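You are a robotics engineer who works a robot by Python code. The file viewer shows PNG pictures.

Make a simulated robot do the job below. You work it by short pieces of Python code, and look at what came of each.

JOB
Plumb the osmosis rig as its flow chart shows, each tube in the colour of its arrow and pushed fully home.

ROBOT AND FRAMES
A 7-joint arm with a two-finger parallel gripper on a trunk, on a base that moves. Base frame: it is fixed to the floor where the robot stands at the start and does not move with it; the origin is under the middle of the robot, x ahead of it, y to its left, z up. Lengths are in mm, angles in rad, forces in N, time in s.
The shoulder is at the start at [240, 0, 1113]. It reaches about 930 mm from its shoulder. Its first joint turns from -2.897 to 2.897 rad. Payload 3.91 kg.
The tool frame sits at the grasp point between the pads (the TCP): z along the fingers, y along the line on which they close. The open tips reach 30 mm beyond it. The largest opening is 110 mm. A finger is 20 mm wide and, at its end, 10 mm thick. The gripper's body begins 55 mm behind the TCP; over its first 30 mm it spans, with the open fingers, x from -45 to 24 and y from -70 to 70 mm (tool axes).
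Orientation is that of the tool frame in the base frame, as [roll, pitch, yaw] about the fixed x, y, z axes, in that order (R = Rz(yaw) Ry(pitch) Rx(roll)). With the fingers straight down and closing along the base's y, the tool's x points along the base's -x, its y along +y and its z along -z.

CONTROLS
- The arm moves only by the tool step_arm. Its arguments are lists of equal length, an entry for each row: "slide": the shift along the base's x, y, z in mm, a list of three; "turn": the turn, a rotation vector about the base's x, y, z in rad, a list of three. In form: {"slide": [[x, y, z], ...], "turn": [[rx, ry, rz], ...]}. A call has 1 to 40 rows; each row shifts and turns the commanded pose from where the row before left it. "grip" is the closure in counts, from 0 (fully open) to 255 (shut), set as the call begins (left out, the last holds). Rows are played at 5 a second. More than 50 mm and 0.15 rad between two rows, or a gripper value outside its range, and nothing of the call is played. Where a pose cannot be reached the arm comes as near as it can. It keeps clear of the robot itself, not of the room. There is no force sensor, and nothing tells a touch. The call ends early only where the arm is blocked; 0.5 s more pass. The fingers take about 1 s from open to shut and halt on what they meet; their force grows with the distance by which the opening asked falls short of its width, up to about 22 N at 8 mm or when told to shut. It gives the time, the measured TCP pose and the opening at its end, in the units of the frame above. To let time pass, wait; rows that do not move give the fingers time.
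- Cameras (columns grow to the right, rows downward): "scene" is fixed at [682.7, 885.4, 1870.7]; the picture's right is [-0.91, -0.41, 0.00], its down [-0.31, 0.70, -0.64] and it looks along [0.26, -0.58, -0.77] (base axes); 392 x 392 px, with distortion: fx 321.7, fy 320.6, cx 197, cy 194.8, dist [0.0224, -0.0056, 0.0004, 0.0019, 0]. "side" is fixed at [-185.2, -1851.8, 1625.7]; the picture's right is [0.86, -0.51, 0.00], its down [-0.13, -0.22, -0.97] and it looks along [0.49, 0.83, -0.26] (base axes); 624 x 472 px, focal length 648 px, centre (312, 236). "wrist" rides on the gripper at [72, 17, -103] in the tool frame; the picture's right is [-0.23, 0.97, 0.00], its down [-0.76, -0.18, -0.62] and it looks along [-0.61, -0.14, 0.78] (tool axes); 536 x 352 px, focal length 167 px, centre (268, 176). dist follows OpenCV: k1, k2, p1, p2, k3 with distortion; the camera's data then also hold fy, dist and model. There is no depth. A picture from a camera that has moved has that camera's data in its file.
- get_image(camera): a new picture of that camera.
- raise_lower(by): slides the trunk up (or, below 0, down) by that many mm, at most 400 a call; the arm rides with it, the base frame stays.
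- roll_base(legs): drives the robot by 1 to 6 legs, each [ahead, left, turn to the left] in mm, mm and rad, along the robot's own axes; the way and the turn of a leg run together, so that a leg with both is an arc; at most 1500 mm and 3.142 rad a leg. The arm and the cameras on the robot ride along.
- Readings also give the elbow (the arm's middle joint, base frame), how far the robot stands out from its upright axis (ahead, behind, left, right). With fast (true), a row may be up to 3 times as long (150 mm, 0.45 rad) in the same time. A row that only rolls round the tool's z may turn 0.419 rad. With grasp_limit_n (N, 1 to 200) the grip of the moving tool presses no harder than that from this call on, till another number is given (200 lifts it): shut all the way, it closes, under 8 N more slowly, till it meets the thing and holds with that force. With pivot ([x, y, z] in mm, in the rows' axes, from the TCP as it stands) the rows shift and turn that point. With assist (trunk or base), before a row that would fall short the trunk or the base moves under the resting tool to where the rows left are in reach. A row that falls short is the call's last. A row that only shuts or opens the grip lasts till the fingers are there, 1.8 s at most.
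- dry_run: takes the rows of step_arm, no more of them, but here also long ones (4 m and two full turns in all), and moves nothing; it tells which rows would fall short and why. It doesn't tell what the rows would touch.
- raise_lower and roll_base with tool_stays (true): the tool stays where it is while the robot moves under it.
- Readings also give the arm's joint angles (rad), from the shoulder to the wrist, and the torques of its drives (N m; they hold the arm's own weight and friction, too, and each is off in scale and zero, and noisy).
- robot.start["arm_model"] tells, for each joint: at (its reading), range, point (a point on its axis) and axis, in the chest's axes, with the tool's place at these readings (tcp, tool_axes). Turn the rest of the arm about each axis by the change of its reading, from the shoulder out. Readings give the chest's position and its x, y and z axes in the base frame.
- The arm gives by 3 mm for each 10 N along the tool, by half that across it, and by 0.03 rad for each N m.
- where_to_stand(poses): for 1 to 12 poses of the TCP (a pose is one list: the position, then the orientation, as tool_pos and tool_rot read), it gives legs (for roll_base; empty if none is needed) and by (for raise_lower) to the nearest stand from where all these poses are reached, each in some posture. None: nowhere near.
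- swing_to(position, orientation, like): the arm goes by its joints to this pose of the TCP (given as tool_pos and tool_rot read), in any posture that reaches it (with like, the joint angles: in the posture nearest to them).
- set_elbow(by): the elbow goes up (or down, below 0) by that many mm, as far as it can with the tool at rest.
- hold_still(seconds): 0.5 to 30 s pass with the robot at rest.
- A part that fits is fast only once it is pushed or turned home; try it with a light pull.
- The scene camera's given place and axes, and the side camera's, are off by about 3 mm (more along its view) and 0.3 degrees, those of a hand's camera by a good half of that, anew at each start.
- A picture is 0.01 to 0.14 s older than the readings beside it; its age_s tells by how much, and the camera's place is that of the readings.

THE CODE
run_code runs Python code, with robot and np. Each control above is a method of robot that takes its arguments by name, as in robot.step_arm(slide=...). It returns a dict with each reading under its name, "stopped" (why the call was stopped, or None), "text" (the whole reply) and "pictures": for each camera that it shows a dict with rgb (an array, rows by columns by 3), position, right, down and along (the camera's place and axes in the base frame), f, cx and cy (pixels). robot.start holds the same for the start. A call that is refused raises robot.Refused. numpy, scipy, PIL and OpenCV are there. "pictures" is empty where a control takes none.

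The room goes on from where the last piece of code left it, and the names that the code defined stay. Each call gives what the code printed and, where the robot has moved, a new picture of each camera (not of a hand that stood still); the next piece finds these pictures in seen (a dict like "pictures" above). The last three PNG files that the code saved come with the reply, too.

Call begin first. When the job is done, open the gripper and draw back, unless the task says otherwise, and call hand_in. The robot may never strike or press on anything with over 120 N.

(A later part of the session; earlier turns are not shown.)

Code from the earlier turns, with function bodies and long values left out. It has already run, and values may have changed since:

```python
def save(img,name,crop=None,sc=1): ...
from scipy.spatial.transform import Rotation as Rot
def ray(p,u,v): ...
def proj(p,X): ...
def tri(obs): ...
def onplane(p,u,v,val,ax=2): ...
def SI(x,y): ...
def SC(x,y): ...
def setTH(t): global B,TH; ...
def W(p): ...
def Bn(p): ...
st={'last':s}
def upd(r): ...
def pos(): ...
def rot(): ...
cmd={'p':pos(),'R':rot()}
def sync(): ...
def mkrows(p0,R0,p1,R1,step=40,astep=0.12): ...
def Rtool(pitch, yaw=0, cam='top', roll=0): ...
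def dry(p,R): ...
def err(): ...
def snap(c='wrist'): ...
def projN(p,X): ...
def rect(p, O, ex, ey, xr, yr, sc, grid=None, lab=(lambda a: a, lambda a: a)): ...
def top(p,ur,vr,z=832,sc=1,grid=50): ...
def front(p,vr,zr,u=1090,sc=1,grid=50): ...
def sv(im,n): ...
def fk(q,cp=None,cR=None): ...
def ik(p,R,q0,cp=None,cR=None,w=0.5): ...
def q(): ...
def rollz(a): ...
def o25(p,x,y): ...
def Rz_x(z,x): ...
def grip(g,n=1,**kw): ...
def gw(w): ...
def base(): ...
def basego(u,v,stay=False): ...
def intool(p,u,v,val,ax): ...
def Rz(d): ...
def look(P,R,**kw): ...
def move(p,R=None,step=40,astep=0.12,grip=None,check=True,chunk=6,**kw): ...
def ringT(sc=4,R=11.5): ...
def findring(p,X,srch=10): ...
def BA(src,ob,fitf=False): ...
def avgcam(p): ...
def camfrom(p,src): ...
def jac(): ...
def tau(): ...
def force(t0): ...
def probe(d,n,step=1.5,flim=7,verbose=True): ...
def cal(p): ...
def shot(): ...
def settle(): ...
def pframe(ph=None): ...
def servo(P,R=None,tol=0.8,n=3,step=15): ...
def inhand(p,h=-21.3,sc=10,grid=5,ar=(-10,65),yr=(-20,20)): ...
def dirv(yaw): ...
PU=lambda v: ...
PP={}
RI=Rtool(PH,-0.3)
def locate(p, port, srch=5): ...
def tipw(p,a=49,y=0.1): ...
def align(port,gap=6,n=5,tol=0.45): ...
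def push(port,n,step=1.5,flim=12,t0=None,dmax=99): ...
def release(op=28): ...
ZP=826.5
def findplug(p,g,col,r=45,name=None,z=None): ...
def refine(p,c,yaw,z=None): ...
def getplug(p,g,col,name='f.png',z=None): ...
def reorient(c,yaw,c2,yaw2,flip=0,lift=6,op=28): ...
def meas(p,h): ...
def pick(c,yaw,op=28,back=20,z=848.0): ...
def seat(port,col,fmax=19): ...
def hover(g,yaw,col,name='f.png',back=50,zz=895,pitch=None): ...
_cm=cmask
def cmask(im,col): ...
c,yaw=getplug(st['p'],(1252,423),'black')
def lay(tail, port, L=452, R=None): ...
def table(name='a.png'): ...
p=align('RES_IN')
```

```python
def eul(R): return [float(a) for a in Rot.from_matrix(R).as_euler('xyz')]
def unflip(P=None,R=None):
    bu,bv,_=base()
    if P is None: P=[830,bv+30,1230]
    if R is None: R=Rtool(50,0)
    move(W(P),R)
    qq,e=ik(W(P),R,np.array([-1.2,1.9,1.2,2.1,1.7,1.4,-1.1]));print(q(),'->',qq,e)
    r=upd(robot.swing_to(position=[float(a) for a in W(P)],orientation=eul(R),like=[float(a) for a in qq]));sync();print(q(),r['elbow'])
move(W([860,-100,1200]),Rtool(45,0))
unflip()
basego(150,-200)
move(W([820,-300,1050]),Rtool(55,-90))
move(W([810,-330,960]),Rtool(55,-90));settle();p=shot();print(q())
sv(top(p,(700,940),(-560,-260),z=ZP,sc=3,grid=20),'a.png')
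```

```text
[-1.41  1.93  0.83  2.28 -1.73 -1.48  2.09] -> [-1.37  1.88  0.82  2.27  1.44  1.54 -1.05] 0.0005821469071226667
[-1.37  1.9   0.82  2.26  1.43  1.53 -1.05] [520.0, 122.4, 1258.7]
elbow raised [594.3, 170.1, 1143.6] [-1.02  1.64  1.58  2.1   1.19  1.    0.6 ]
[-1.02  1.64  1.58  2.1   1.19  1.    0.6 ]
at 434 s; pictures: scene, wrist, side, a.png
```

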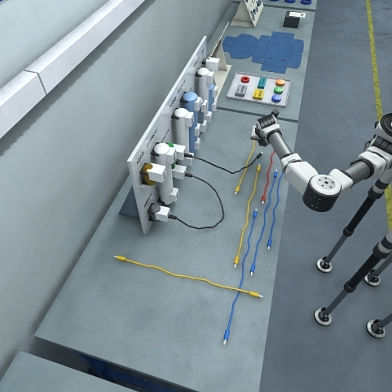

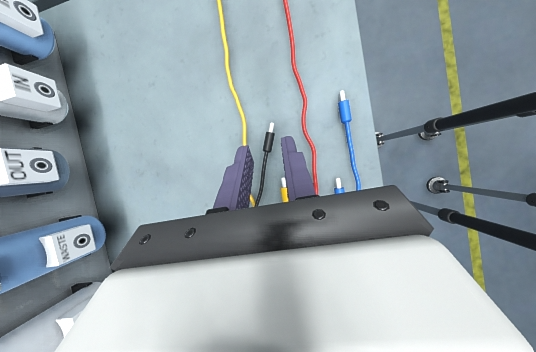

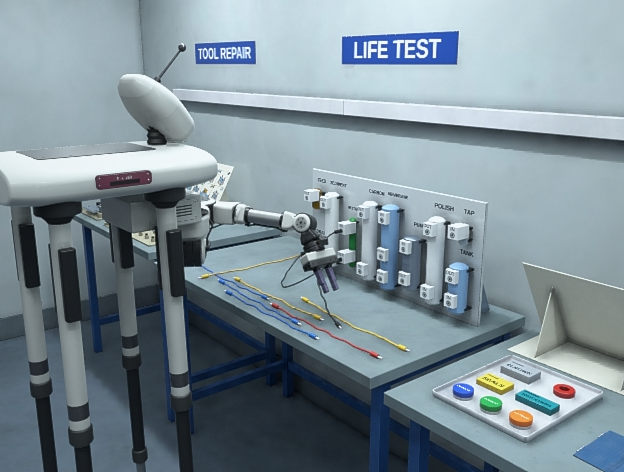

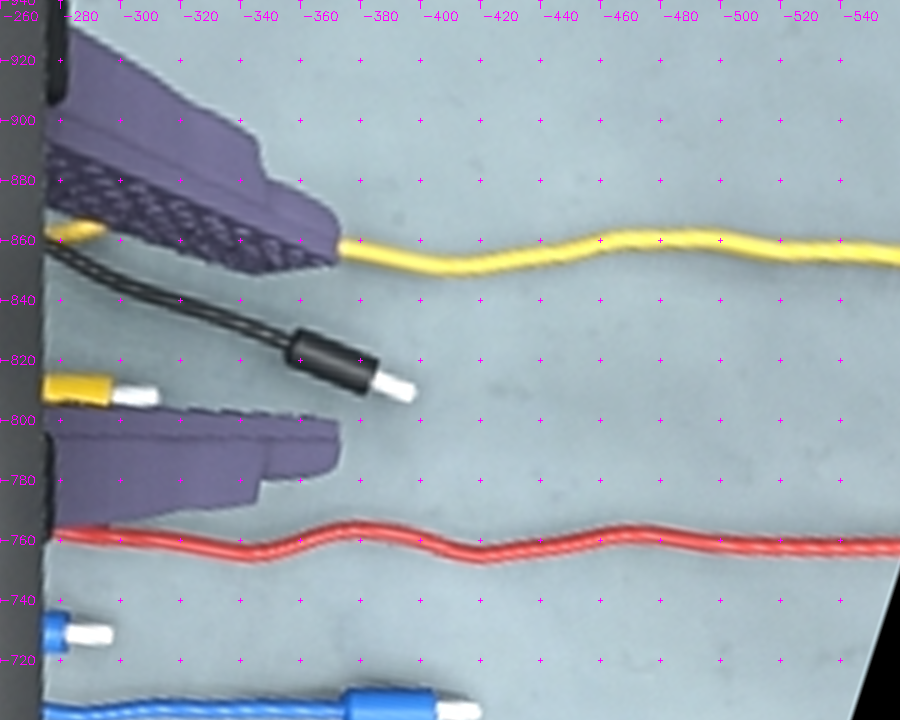

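```python
c0,y0=refine(p,(820,-371),-111)
c,yaw=hover(c0,y0,'black')
pk=pick(c,yaw,op=26)
```

```text
refined [ 819.4  -370.9  -112.29] score 639
plug [ 818.13 -368.94] yaw -111.9 area 422
refined [ 817.48 -370.56 -112.07] score 687
elbow raised [651.4, 129.6, 1130.7] [-0.8   1.61  1.99  1.76  0.61  0.88  1.58]
width 12.7 at [0.03 1.13 0.24] [0.06 1.21 0.35]
h -21.79 [(49.9, 1.2, 36.4, 5.9), (49.6, -0.05, 36.0, 6.2), (49.6, -0.05, 36.0, 6.0)]
at 444 s; pictures: scene, wrist, side, f.png, a.png
```

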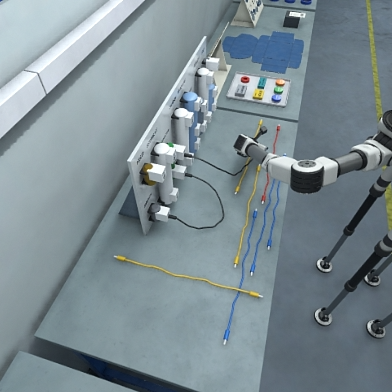

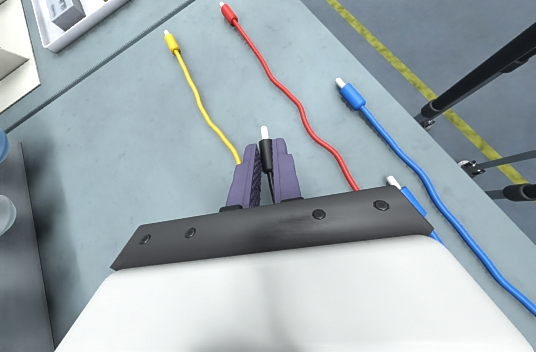

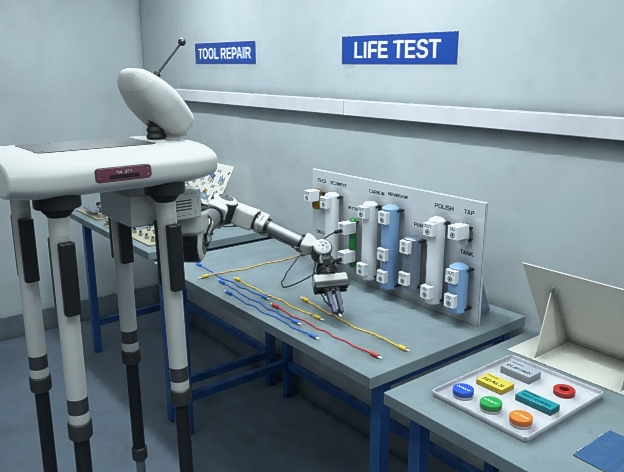

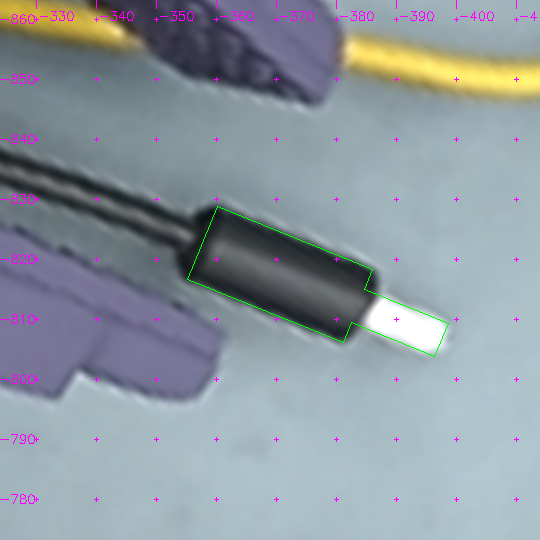

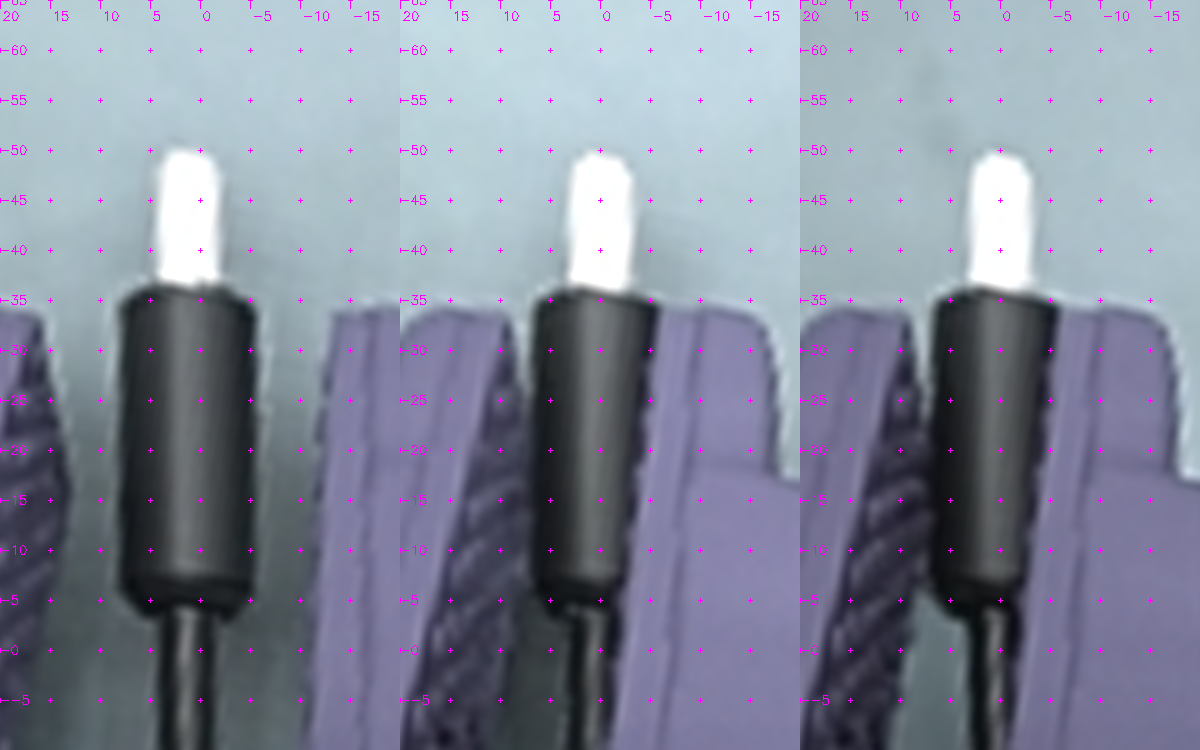

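```python
def turn_to(P,yaw0,yaw1=0,pitch=68):
    move(cmd['p']+[0,0,25],Rtool(pitch,yaw0),step=20)
    p0=Bn(cmd['p']);P=np.array(P,float)
    for k in (1,2):
        move(W(p0+(P-p0)*k/2),Rtool(pitch,yaw0+(yaw1-yaw0)*k/2),step=20)
    move(W(P),RI);print(q(),st['last']['elbow'][2])
turn_to([920,-290,935],yaw)
p=shot();print(meas(p,st['h']))
move(W(PP['WASTE']+[-85,0,24]),RI,step=20)
p=align('WASTE')
seat('WASTE','black')
table()
```

```text
[-0.81  1.84  1.85  2.21  2.47  1.16 -1.74] 1200.0
(49.5, -0.0, 36.0, 6.3)
err [-2.92 -0.58  1.42] dc [-0.21 -0.19 -0.3 ] [('CAR_IN', 0.94), ('PURE', 0.95), ('WASTE', 0.88), ('PUMP_OUT', 0.96)] rot [0.06 0.15 0.2 ]
err [-0.56 -0.86  0.5 ] dc [0.92 0.53 0.61] [('CAR_IN', 0.94), ('PURE', 0.95), ('WASTE', 0.96), ('PUMP_OUT', 0.96)] rot [-0.01  0.15  0.11]
err [-0.15  0.09 -0.37] dc [-0.09  0.1  -0.14] [('CAR_IN', 0.93), ('PURE', 0.95), ('WASTE', 0.95), ('PUMP_OUT', 0.96)] rot [0.06 0.15 0.08]
-3.4/1 -1.3/2 0.7/2 2.8/2 4.4/4 5.3/5 6.6/5 8.7/7 9.9/11 10.4/14 11.8/16 14.3/14 14.6/17 14.2/23
in: depth 14.4 [14.22 -0.94  0.05] [23.25 -2.37 -1.02]
15.0/11 14.8/4 14.8/0 14.4/-2 14.5/-5
HOME WASTE
at 470 s; pictures: scene, wrist, side, b.png, a.png
```

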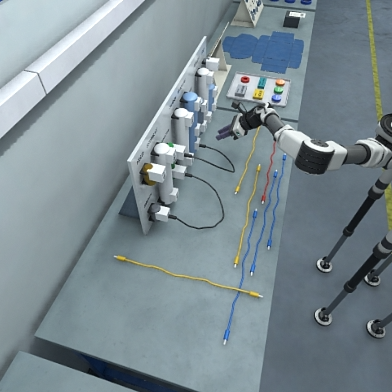

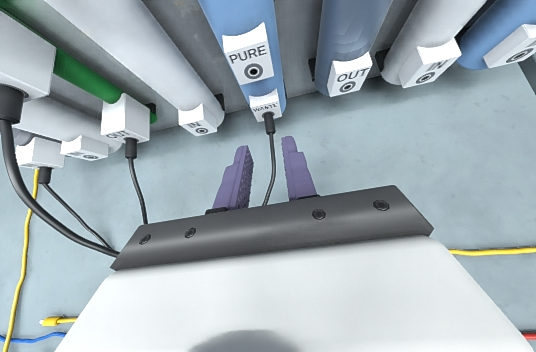

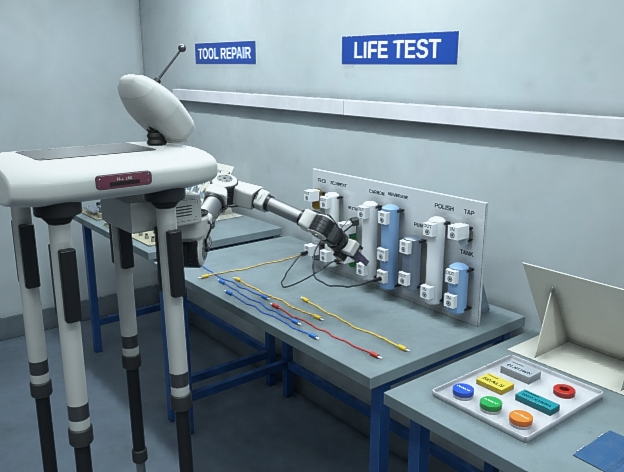

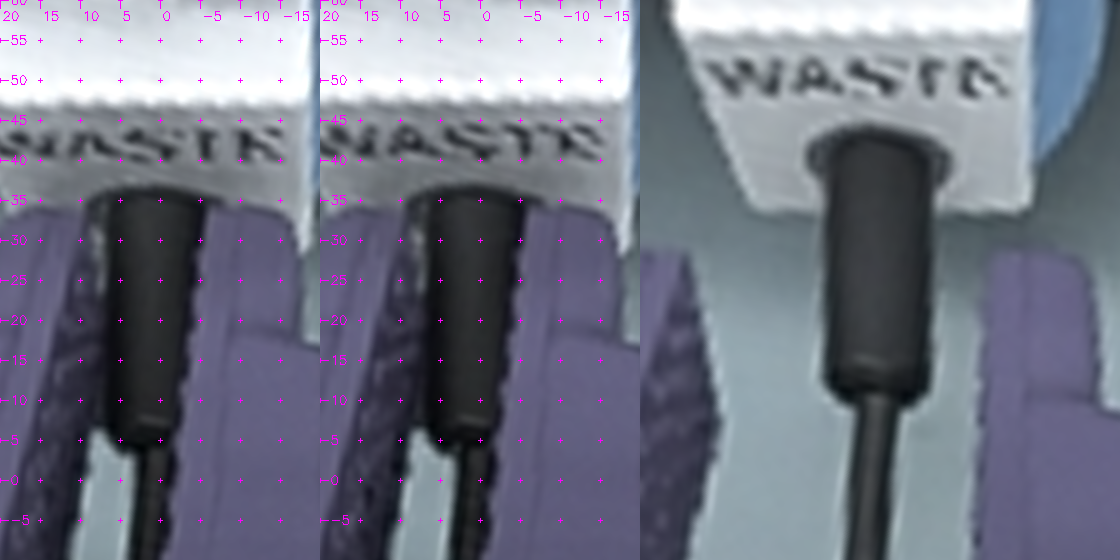

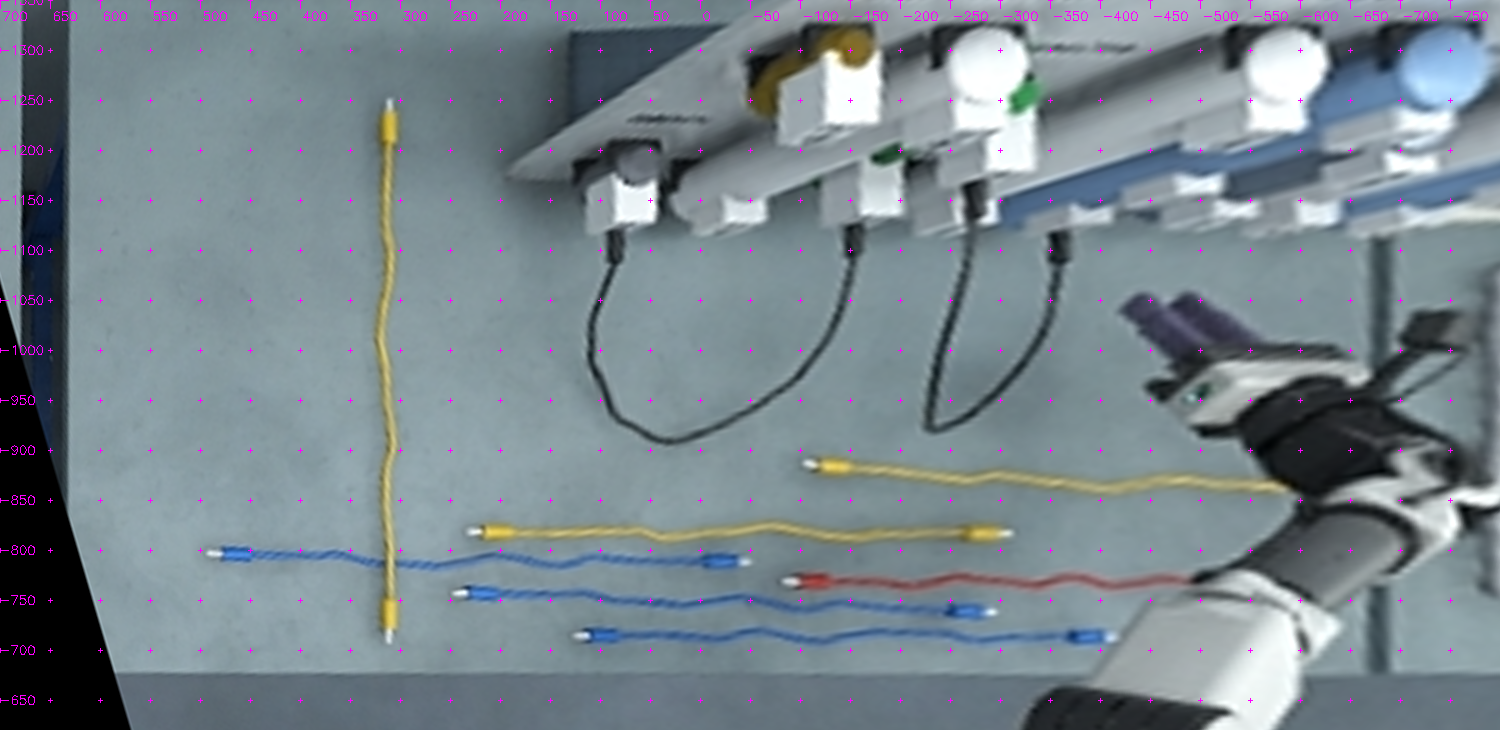

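```python
move(W([900,-330,1080]),Rtool(65,0))
basego(110,-380)
move(W([780,-480,1000]),Rtool(65,-90))
c,yaw=hover((757,-597),-90,'red');print(q())
pk=pick(c,yaw)
```

```text
elbow raised [585.3, -14.7, 1099.3] [-0.98  1.55  1.76  2.12  1.23  0.73  0.67]
plug [ 756.71 -600.83] yaw -90.3 area 472
refined [ 756.73 -601.68  -90.28] score 492
[-0.98  1.55  1.76  2.12  1.23  0.73  0.67]
width 12.8 at [ 0.55  0.03 -0.35] [ 0.48  0.13 -0.2 ]
h -21.22 [(49.1, -0.35, 35.7, 6.0), (49.2, 0.2, 35.7, 5.9), (49.2, 0.25, 35.7, 6.0)]
at 486 s; pictures: scene, wrist, side, f.png, a.png
```

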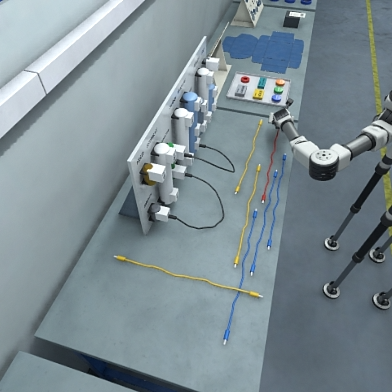

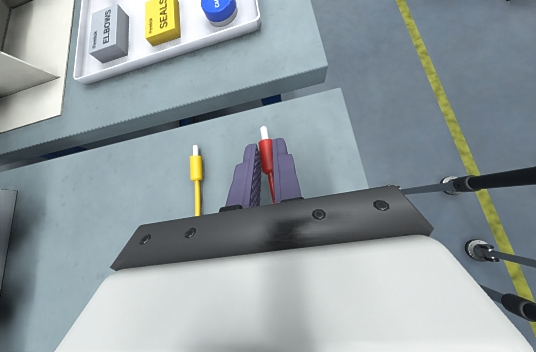

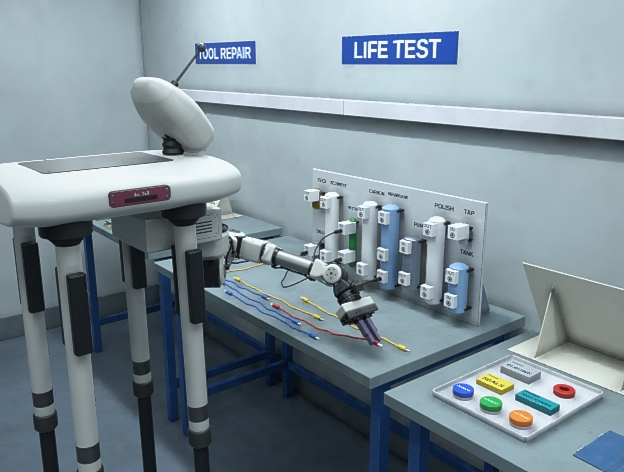

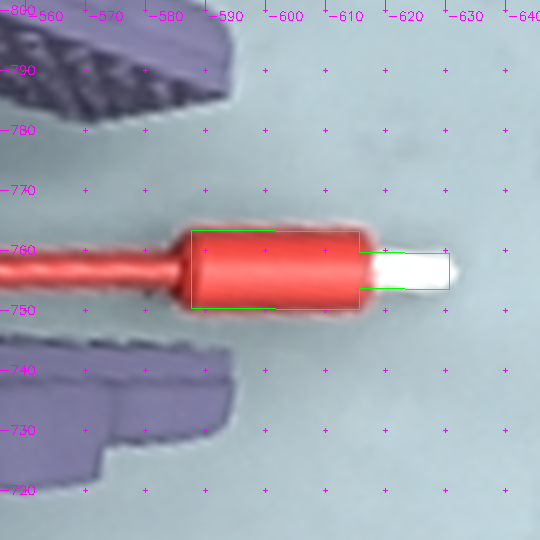

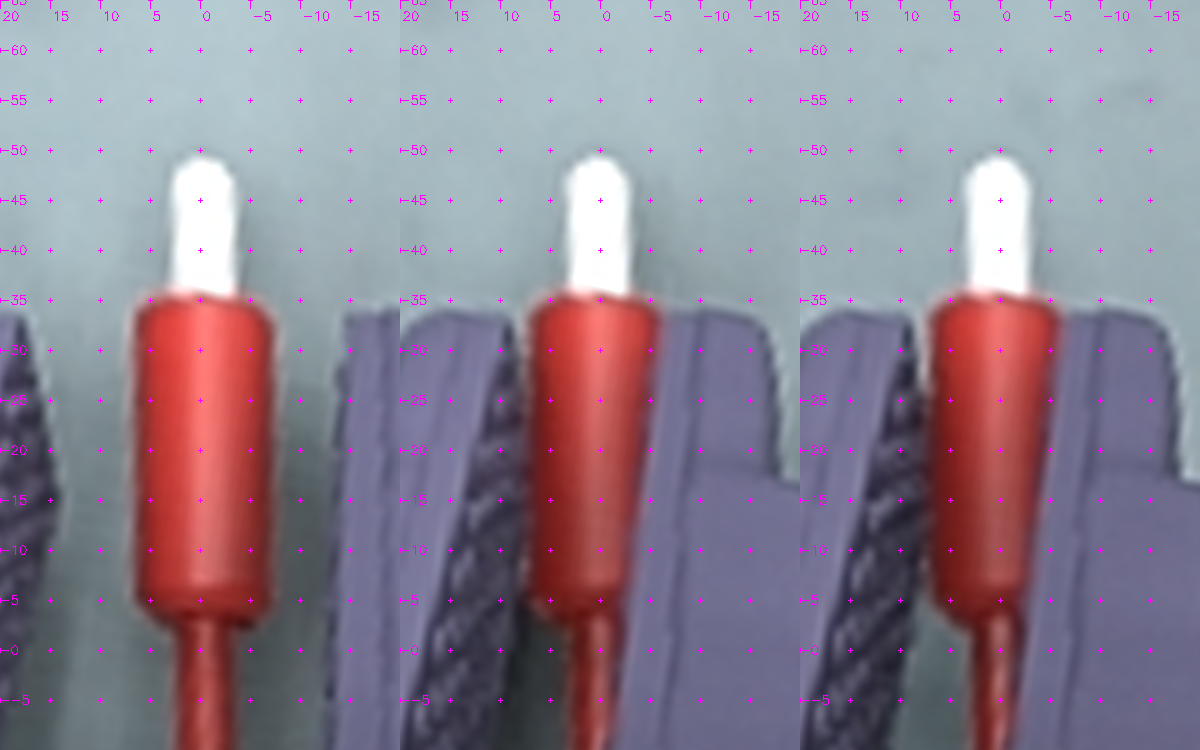

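```python
move(W([760,-530,1050]),Rtool(55,-90),step=25)
move(W([780,-400,1230]),Rtool(55,-50),step=25)
move(W([830,-300,1385]),RI,step=25);print(q())
upd(robot.hold_still(seconds=2))
save(snap('side'),'b.png',(130,50,500,380),3)
basego(110,250)
basego(200,250)
print(Bn(pos()))
lay((1030,540),'FEED');print(q())
table()
```

```text
[-1.18  2.    0.76  1.73  1.56  1.59 -0.71]
[ 921.69  324.77 1385.8 ]
drag 19.462498186258642
[-0.76  1.81  1.29  1.99  2.07  1.45 -1.27]
at 521 s; pictures: scene, wrist, side, b.png, a.png
```

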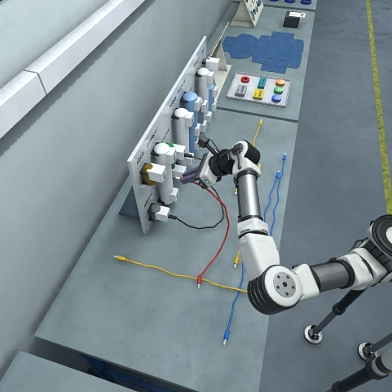

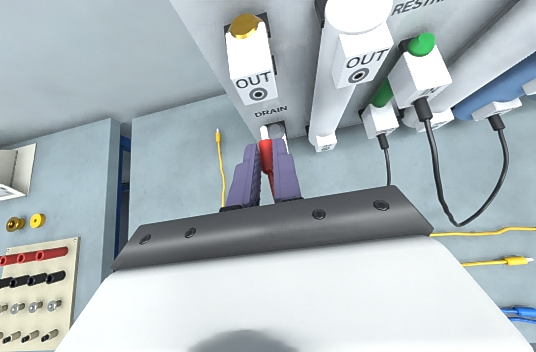

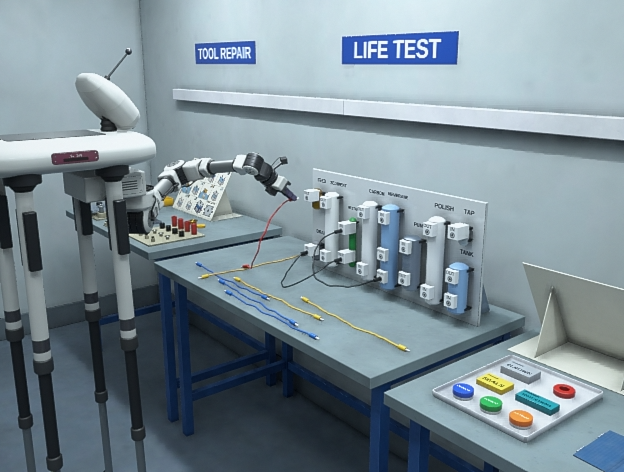

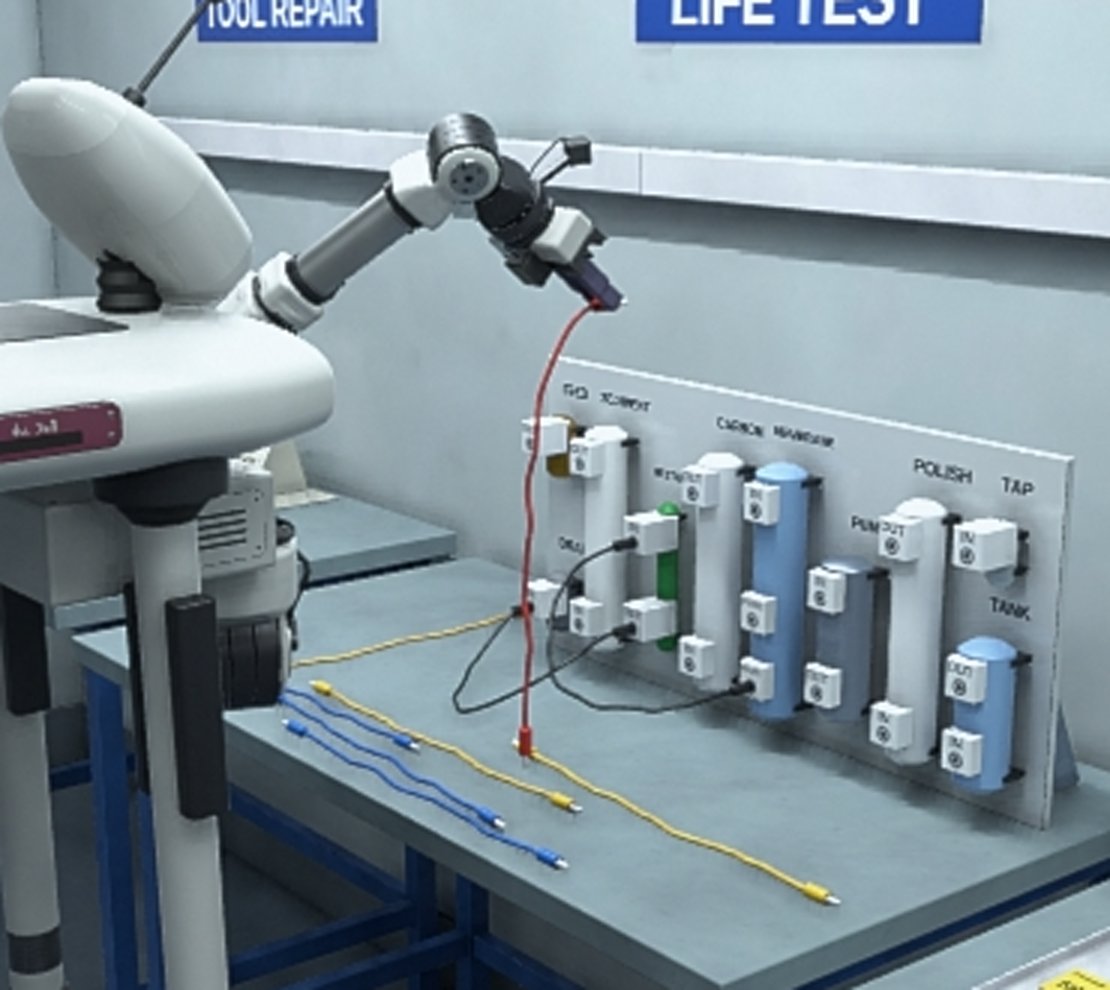

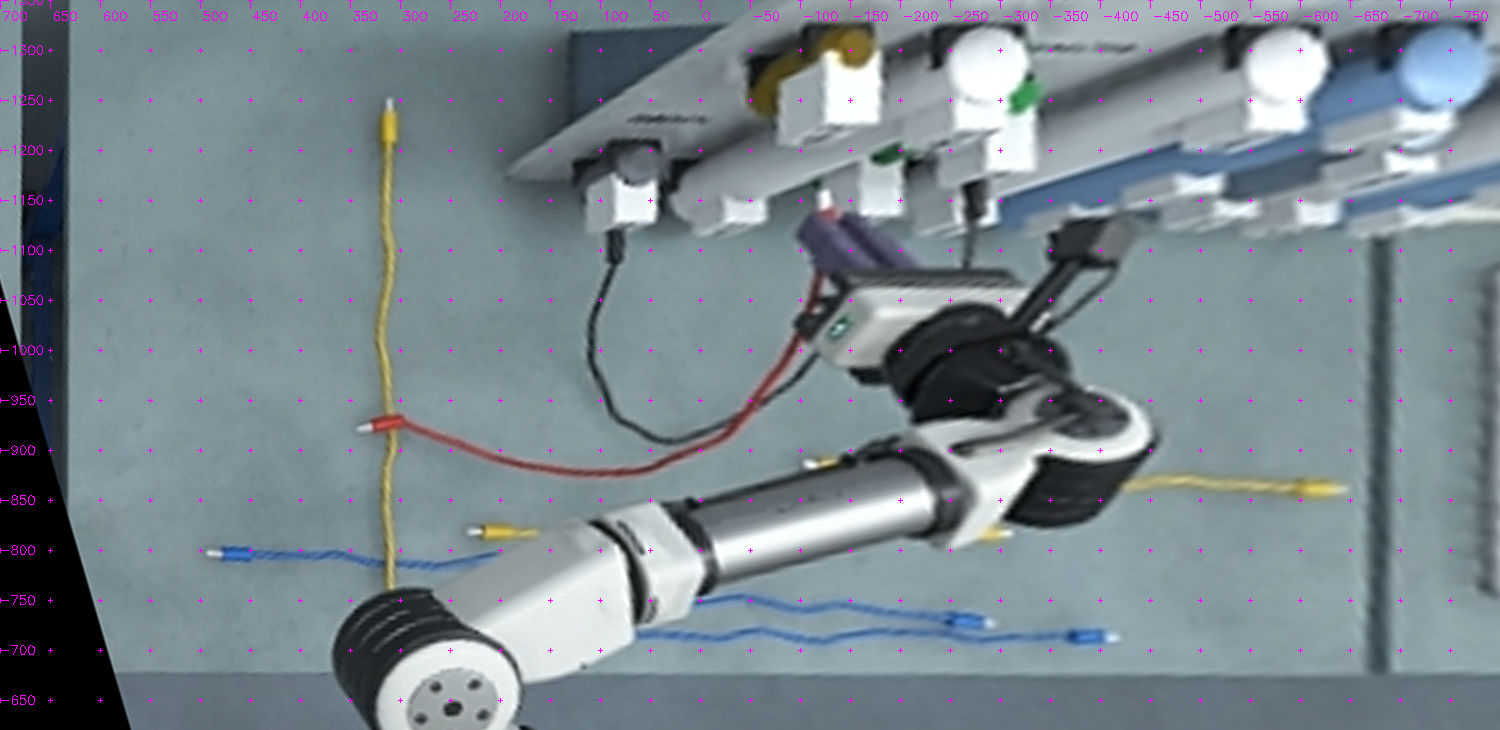

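```python
move(W([1000,40,1190]),step=20)
move(W([1005,80,1190]),step=20)
move(W(PP['FEED']+[-85,0,24]),step=15)
table()
```

```text
at 526 s; pictures: scene, wrist, side, a.png
```

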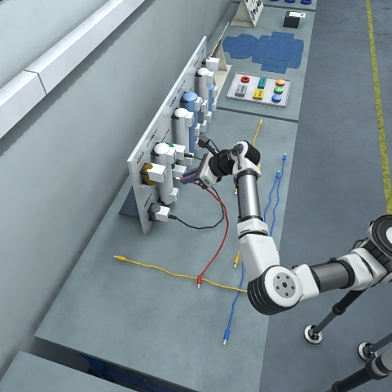

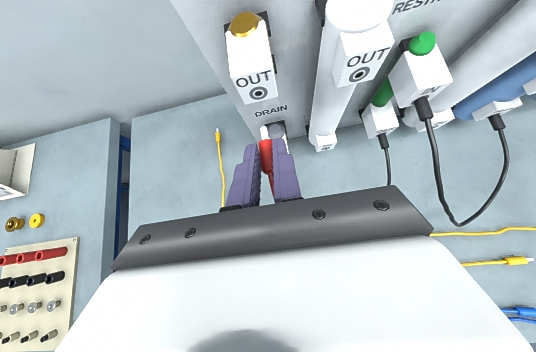

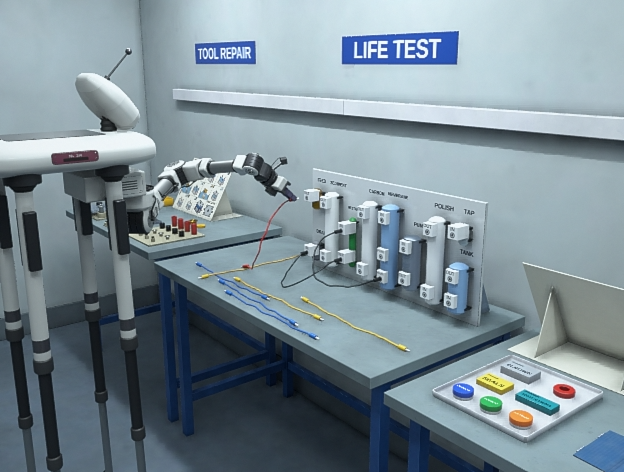

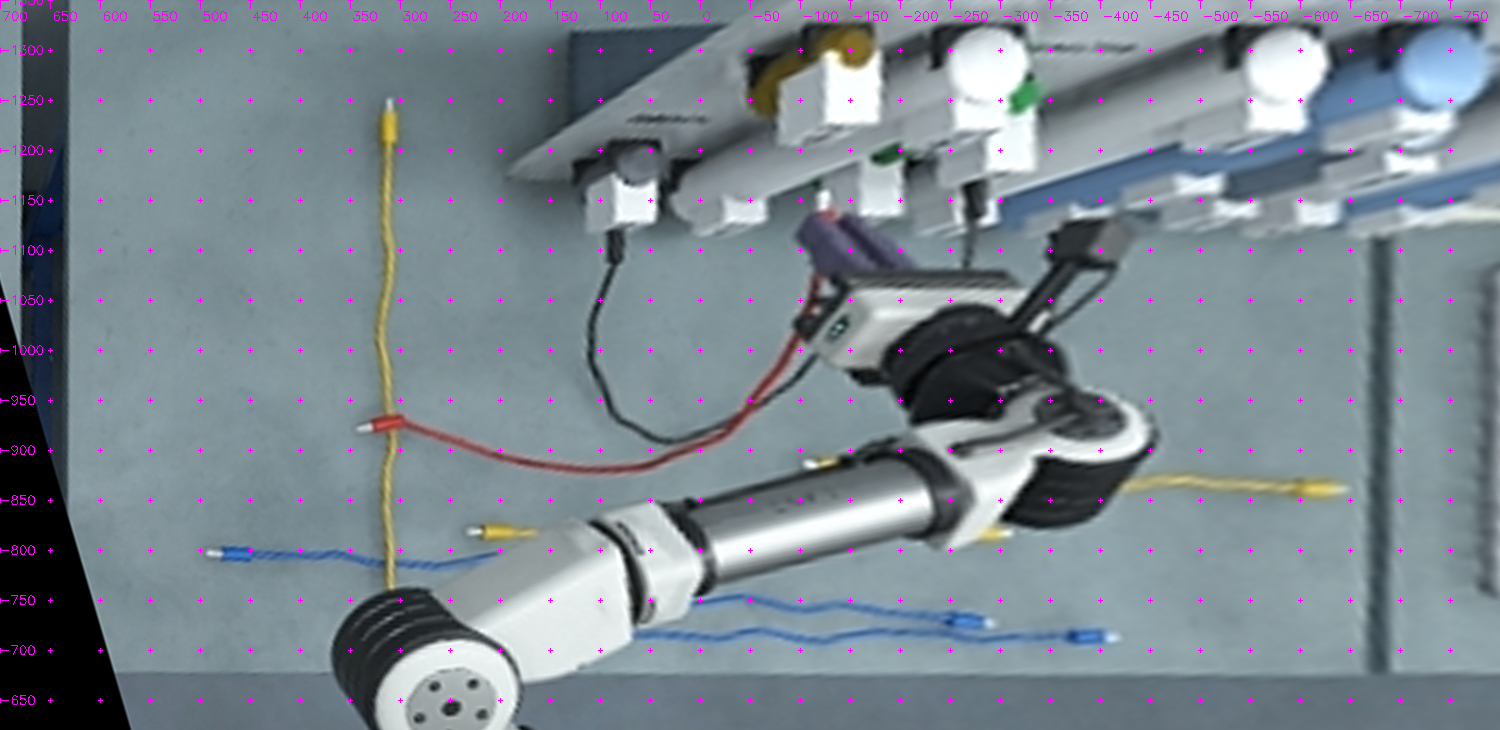

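```python
move(W([1000,-55,1205]),step=20)
table('b.png')
move(W([1005,80,1205]),step=20)
move(W(PP['FEED']+[-85,0,24]),step=15)
table()
```

```text
at 535 s; pictures: scene, wrist, side, b.png, a.png
```

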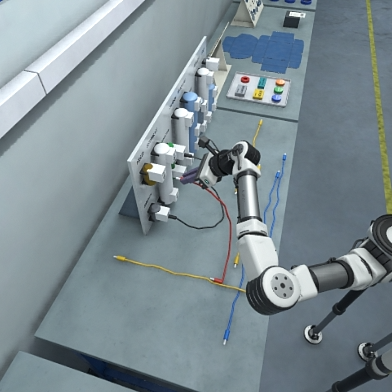

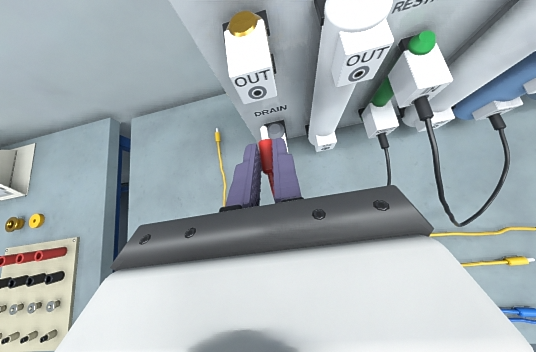

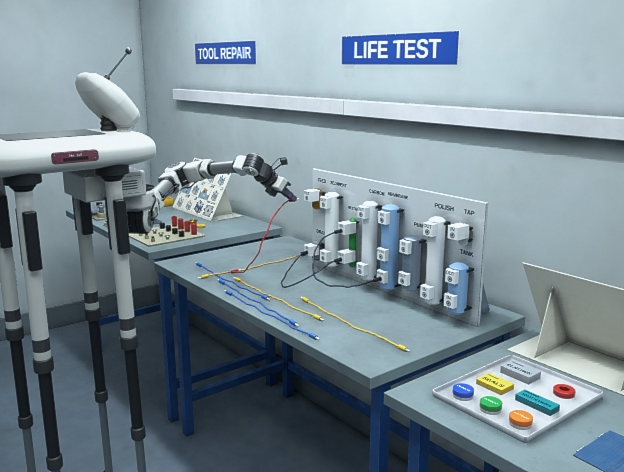

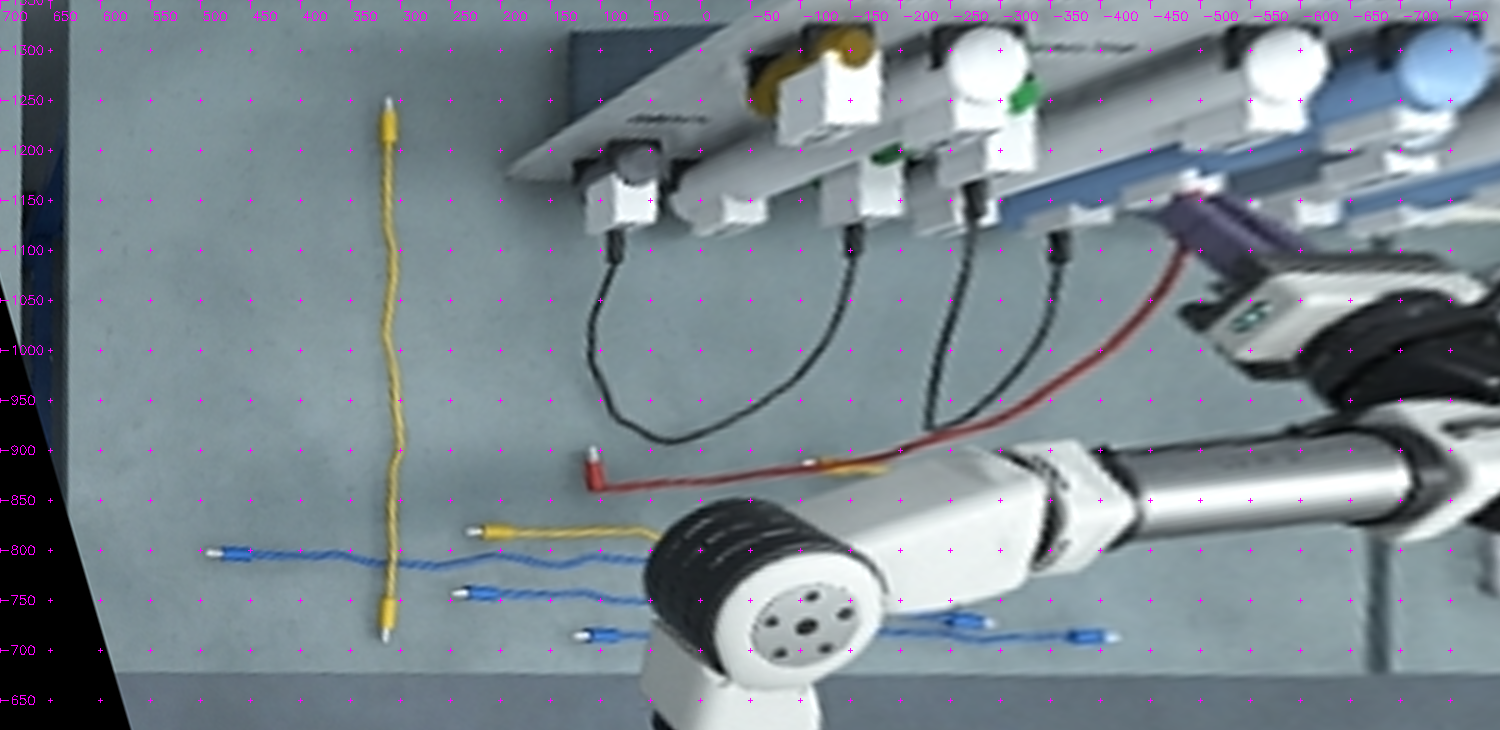

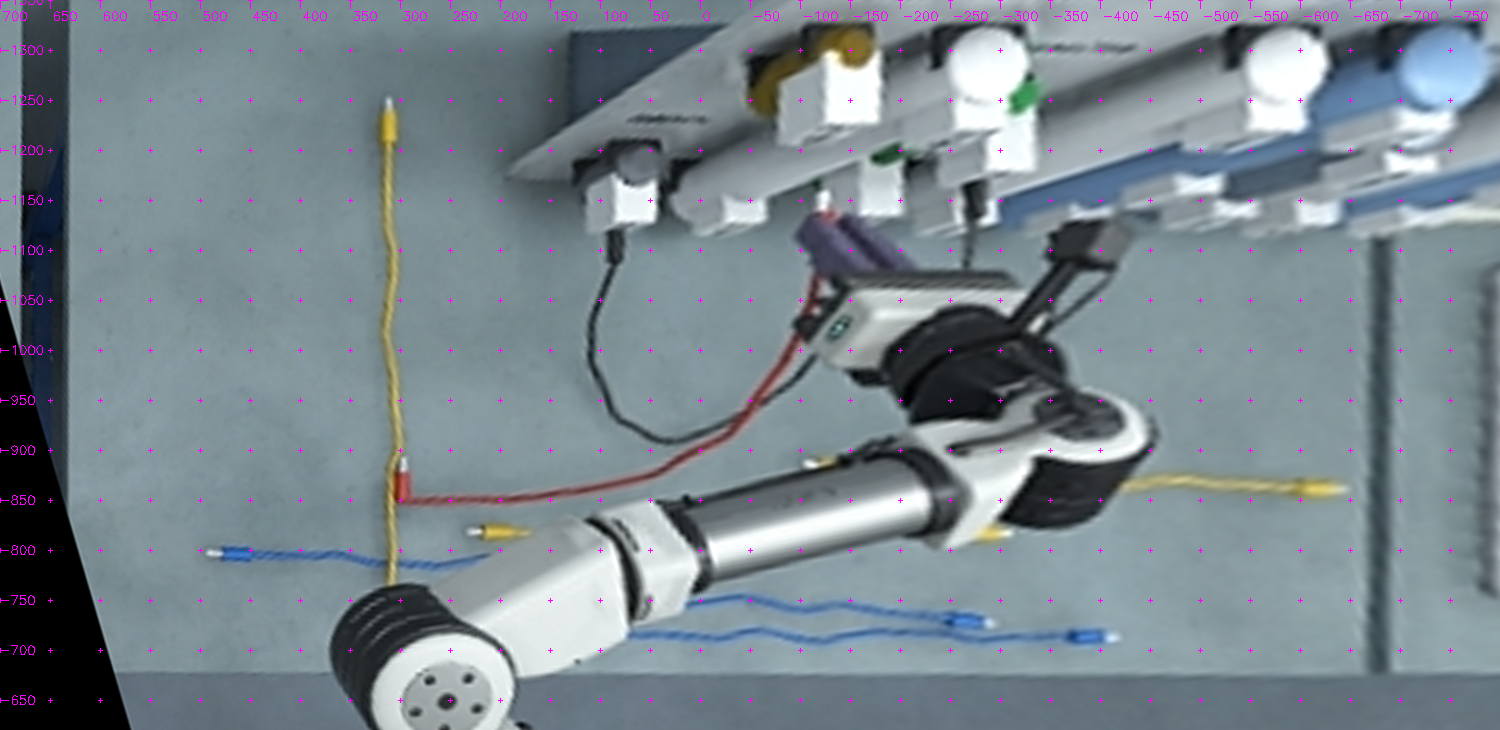

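```python
p=align('FEED')
if seat('FEED','red'):
    move(W([900,300,1200]),Rtool(55,0))
    move(W([830,340,1000]),Rtool(60,0));settle();p=shot();print(q())
    sv(top(p,(740,1040),(180,440),z=ZP,sc=3,grid=20),'a.png')
```

```text
err [2.36 0.16 0.82] dc [-0.4   0.21 -0.17] [('FEED', 0.96), ('SED_OUT', 0.97)] rot [ 0.13 -0.08  0.17]
err [ 1.23 -0.06  0.12] dc [0.31 0.19 0.33] [('FEED', 0.96), ('SED_OUT', 0.97)] rot [ 0.13 -0.25  0.06]
-4.5/0 -3.3/0 -0.3/0 2.1/-0 2.7/1 4.9/2 6.0/5 8.4/3 9.2/5 9.7/7 11.5/10 13.6/9 14.9/10 15.2/14 15.4/19 17.3/20
in: depth 16.3 [17.28 -0.7  -0.39] [20.02 -0.42  6.14]
17.4/10 17.1/3 15.8/2 15.8/-1 16.0/-5 16.0/-7
HOME FEED
[-1.48  1.43  1.26  2.46  1.85  1.56 -0.91]
at 555 s; pictures: scene, wrist, side, b.png, a.png
```

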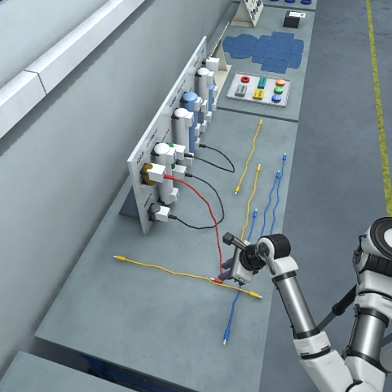

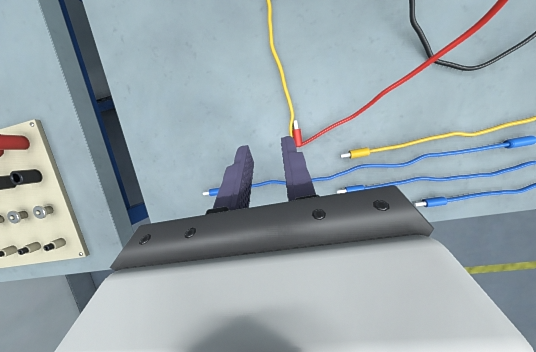

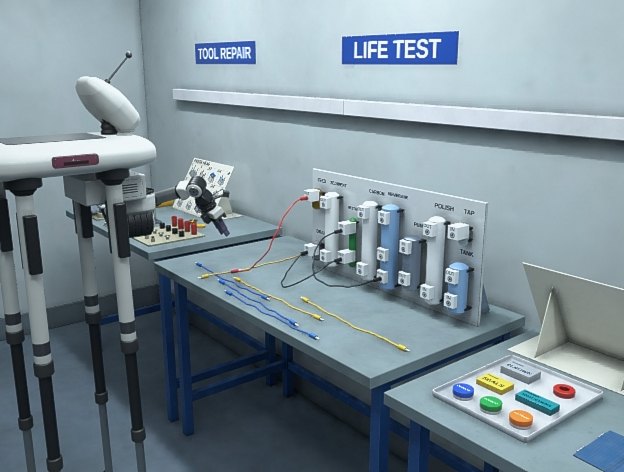

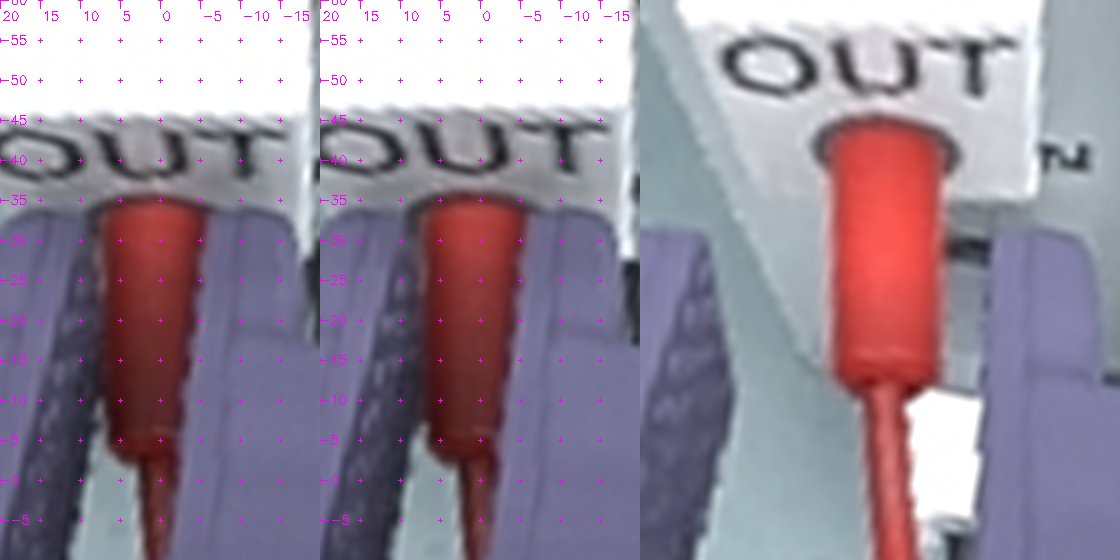

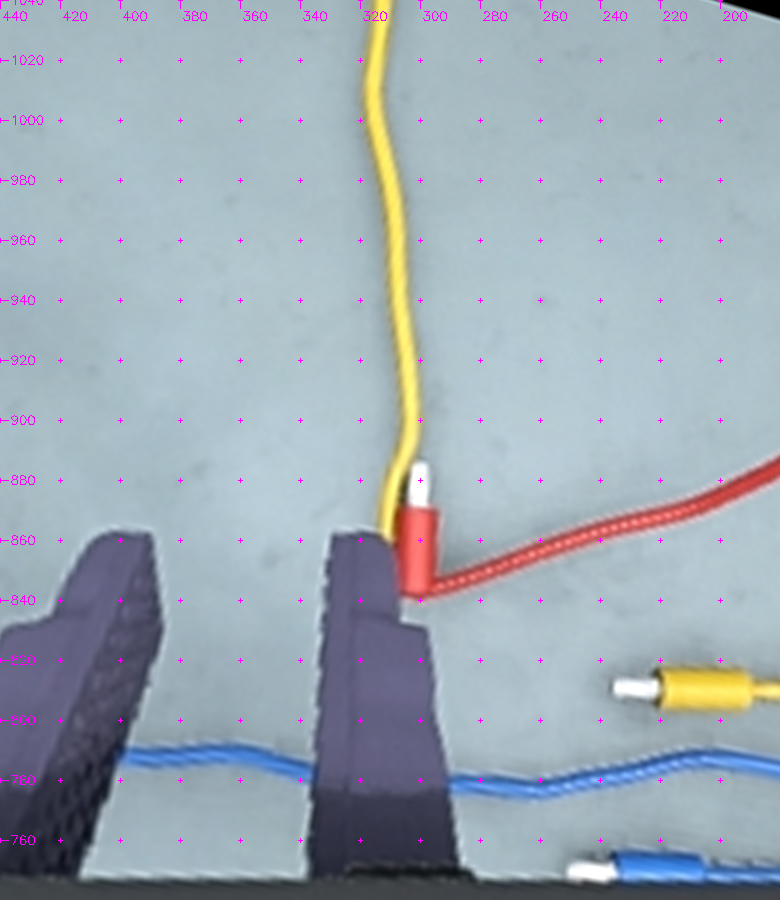

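```python
def grabtube(u,v,yaw,op=28,z=852):
    R=Rtool(90,yaw)
    move(W([u,v,900]),R,grip=gw(op));servo([u,v,z],R,tol=1.2,step=12)
    print('w',grip(255,7,grasp_limit_n=8))
def letgo(op=28,up=60):
    grip(gw(op),4,grasp_limit_n=200);move(cmd['p']+[0,0,up],step=20)
move(W([950,330,960]),Rtool(90,0))
grabtube(960,309,0)
move(cmd['p']+[0,0,4],step=8)
move(cmd['p']+W([10,150,0]),step=15)
move(cmd['p']-[0,0,3],step=8)
letgo()
basego(120,250)
move(W([830,350,960]),Rtool(65,0));settle();p=shot();print(q())
sv(top(p,(740,1040),(220,520),z=ZP,sc=3,grid=20),'a.png')
```

```text
w 5.6
[-1.33  1.49  1.44  2.19  1.89  1.43 -0.84]
at 572 s; pictures: scene, wrist, side, a.png
```

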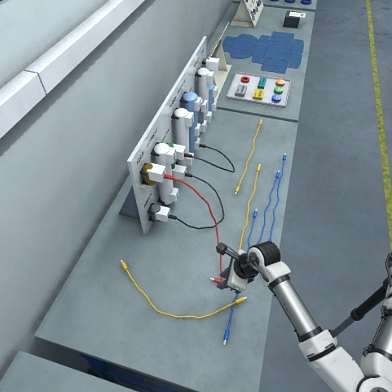

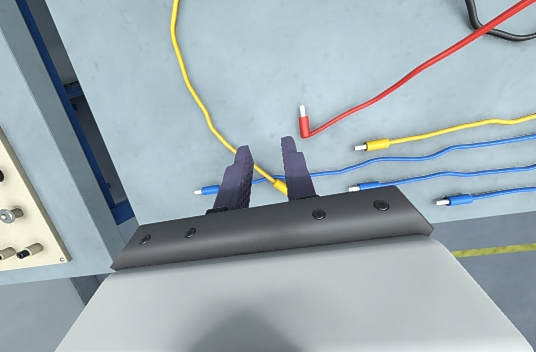

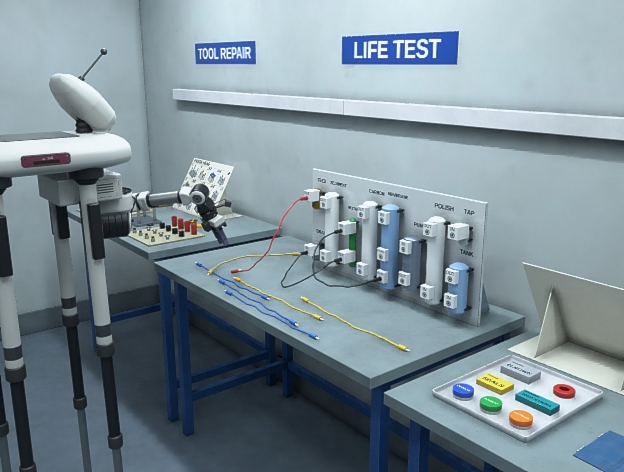

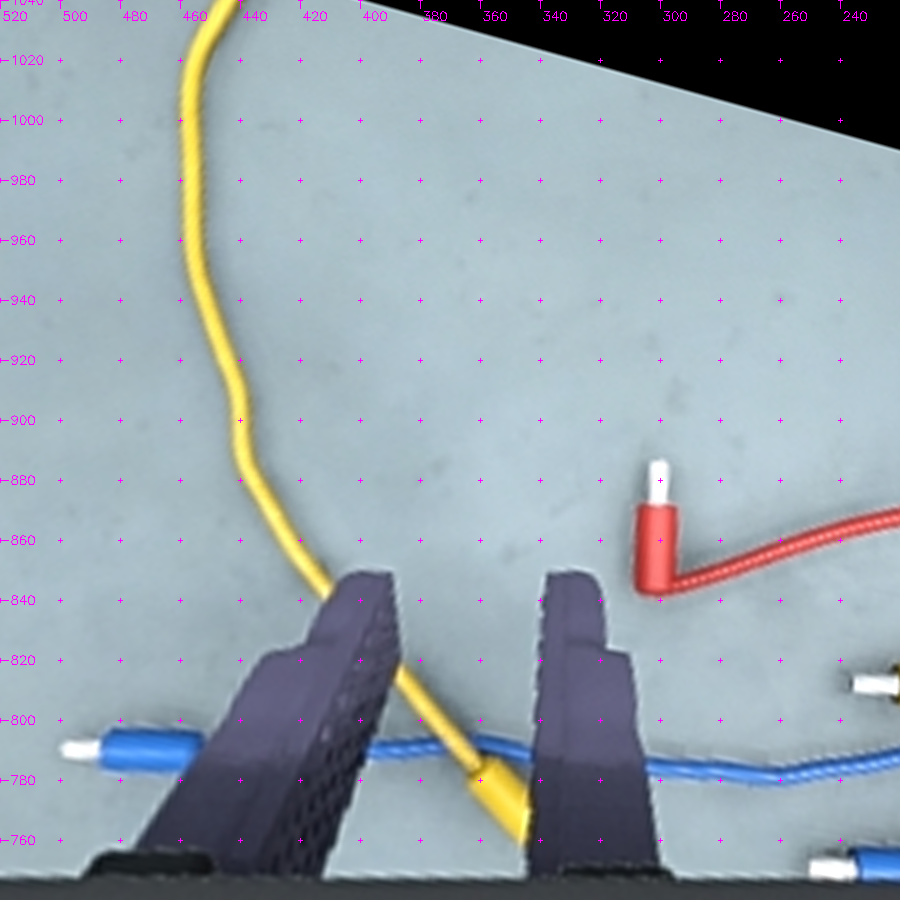

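```python
c,yaw=getplug(p,(858,301),'red')
cc=c+dirv(yaw)[:2]*7
move(W([870,310,930]),Rtool(90,0))
reorient(cc,yaw,(890,325),72,op=24)
move(W([880,275,920]),Rtool(70,70))
c,yaw=hover((888,318),72,'red',pitch=55);print(q())
```

```text
plug [856.27 301.03] yaw -1.1 area 441
refined [857.56 301.58  -2.67] score 472
w 12.8
plug [886.48 313.92] yaw 71.9 area 440
refined [886.86 314.85  71.95] score 526
[-0.69  1.72  1.83  1.86  1.91  1.74 -2.42]
at 587 s; pictures: scene, wrist, side, f.png
```

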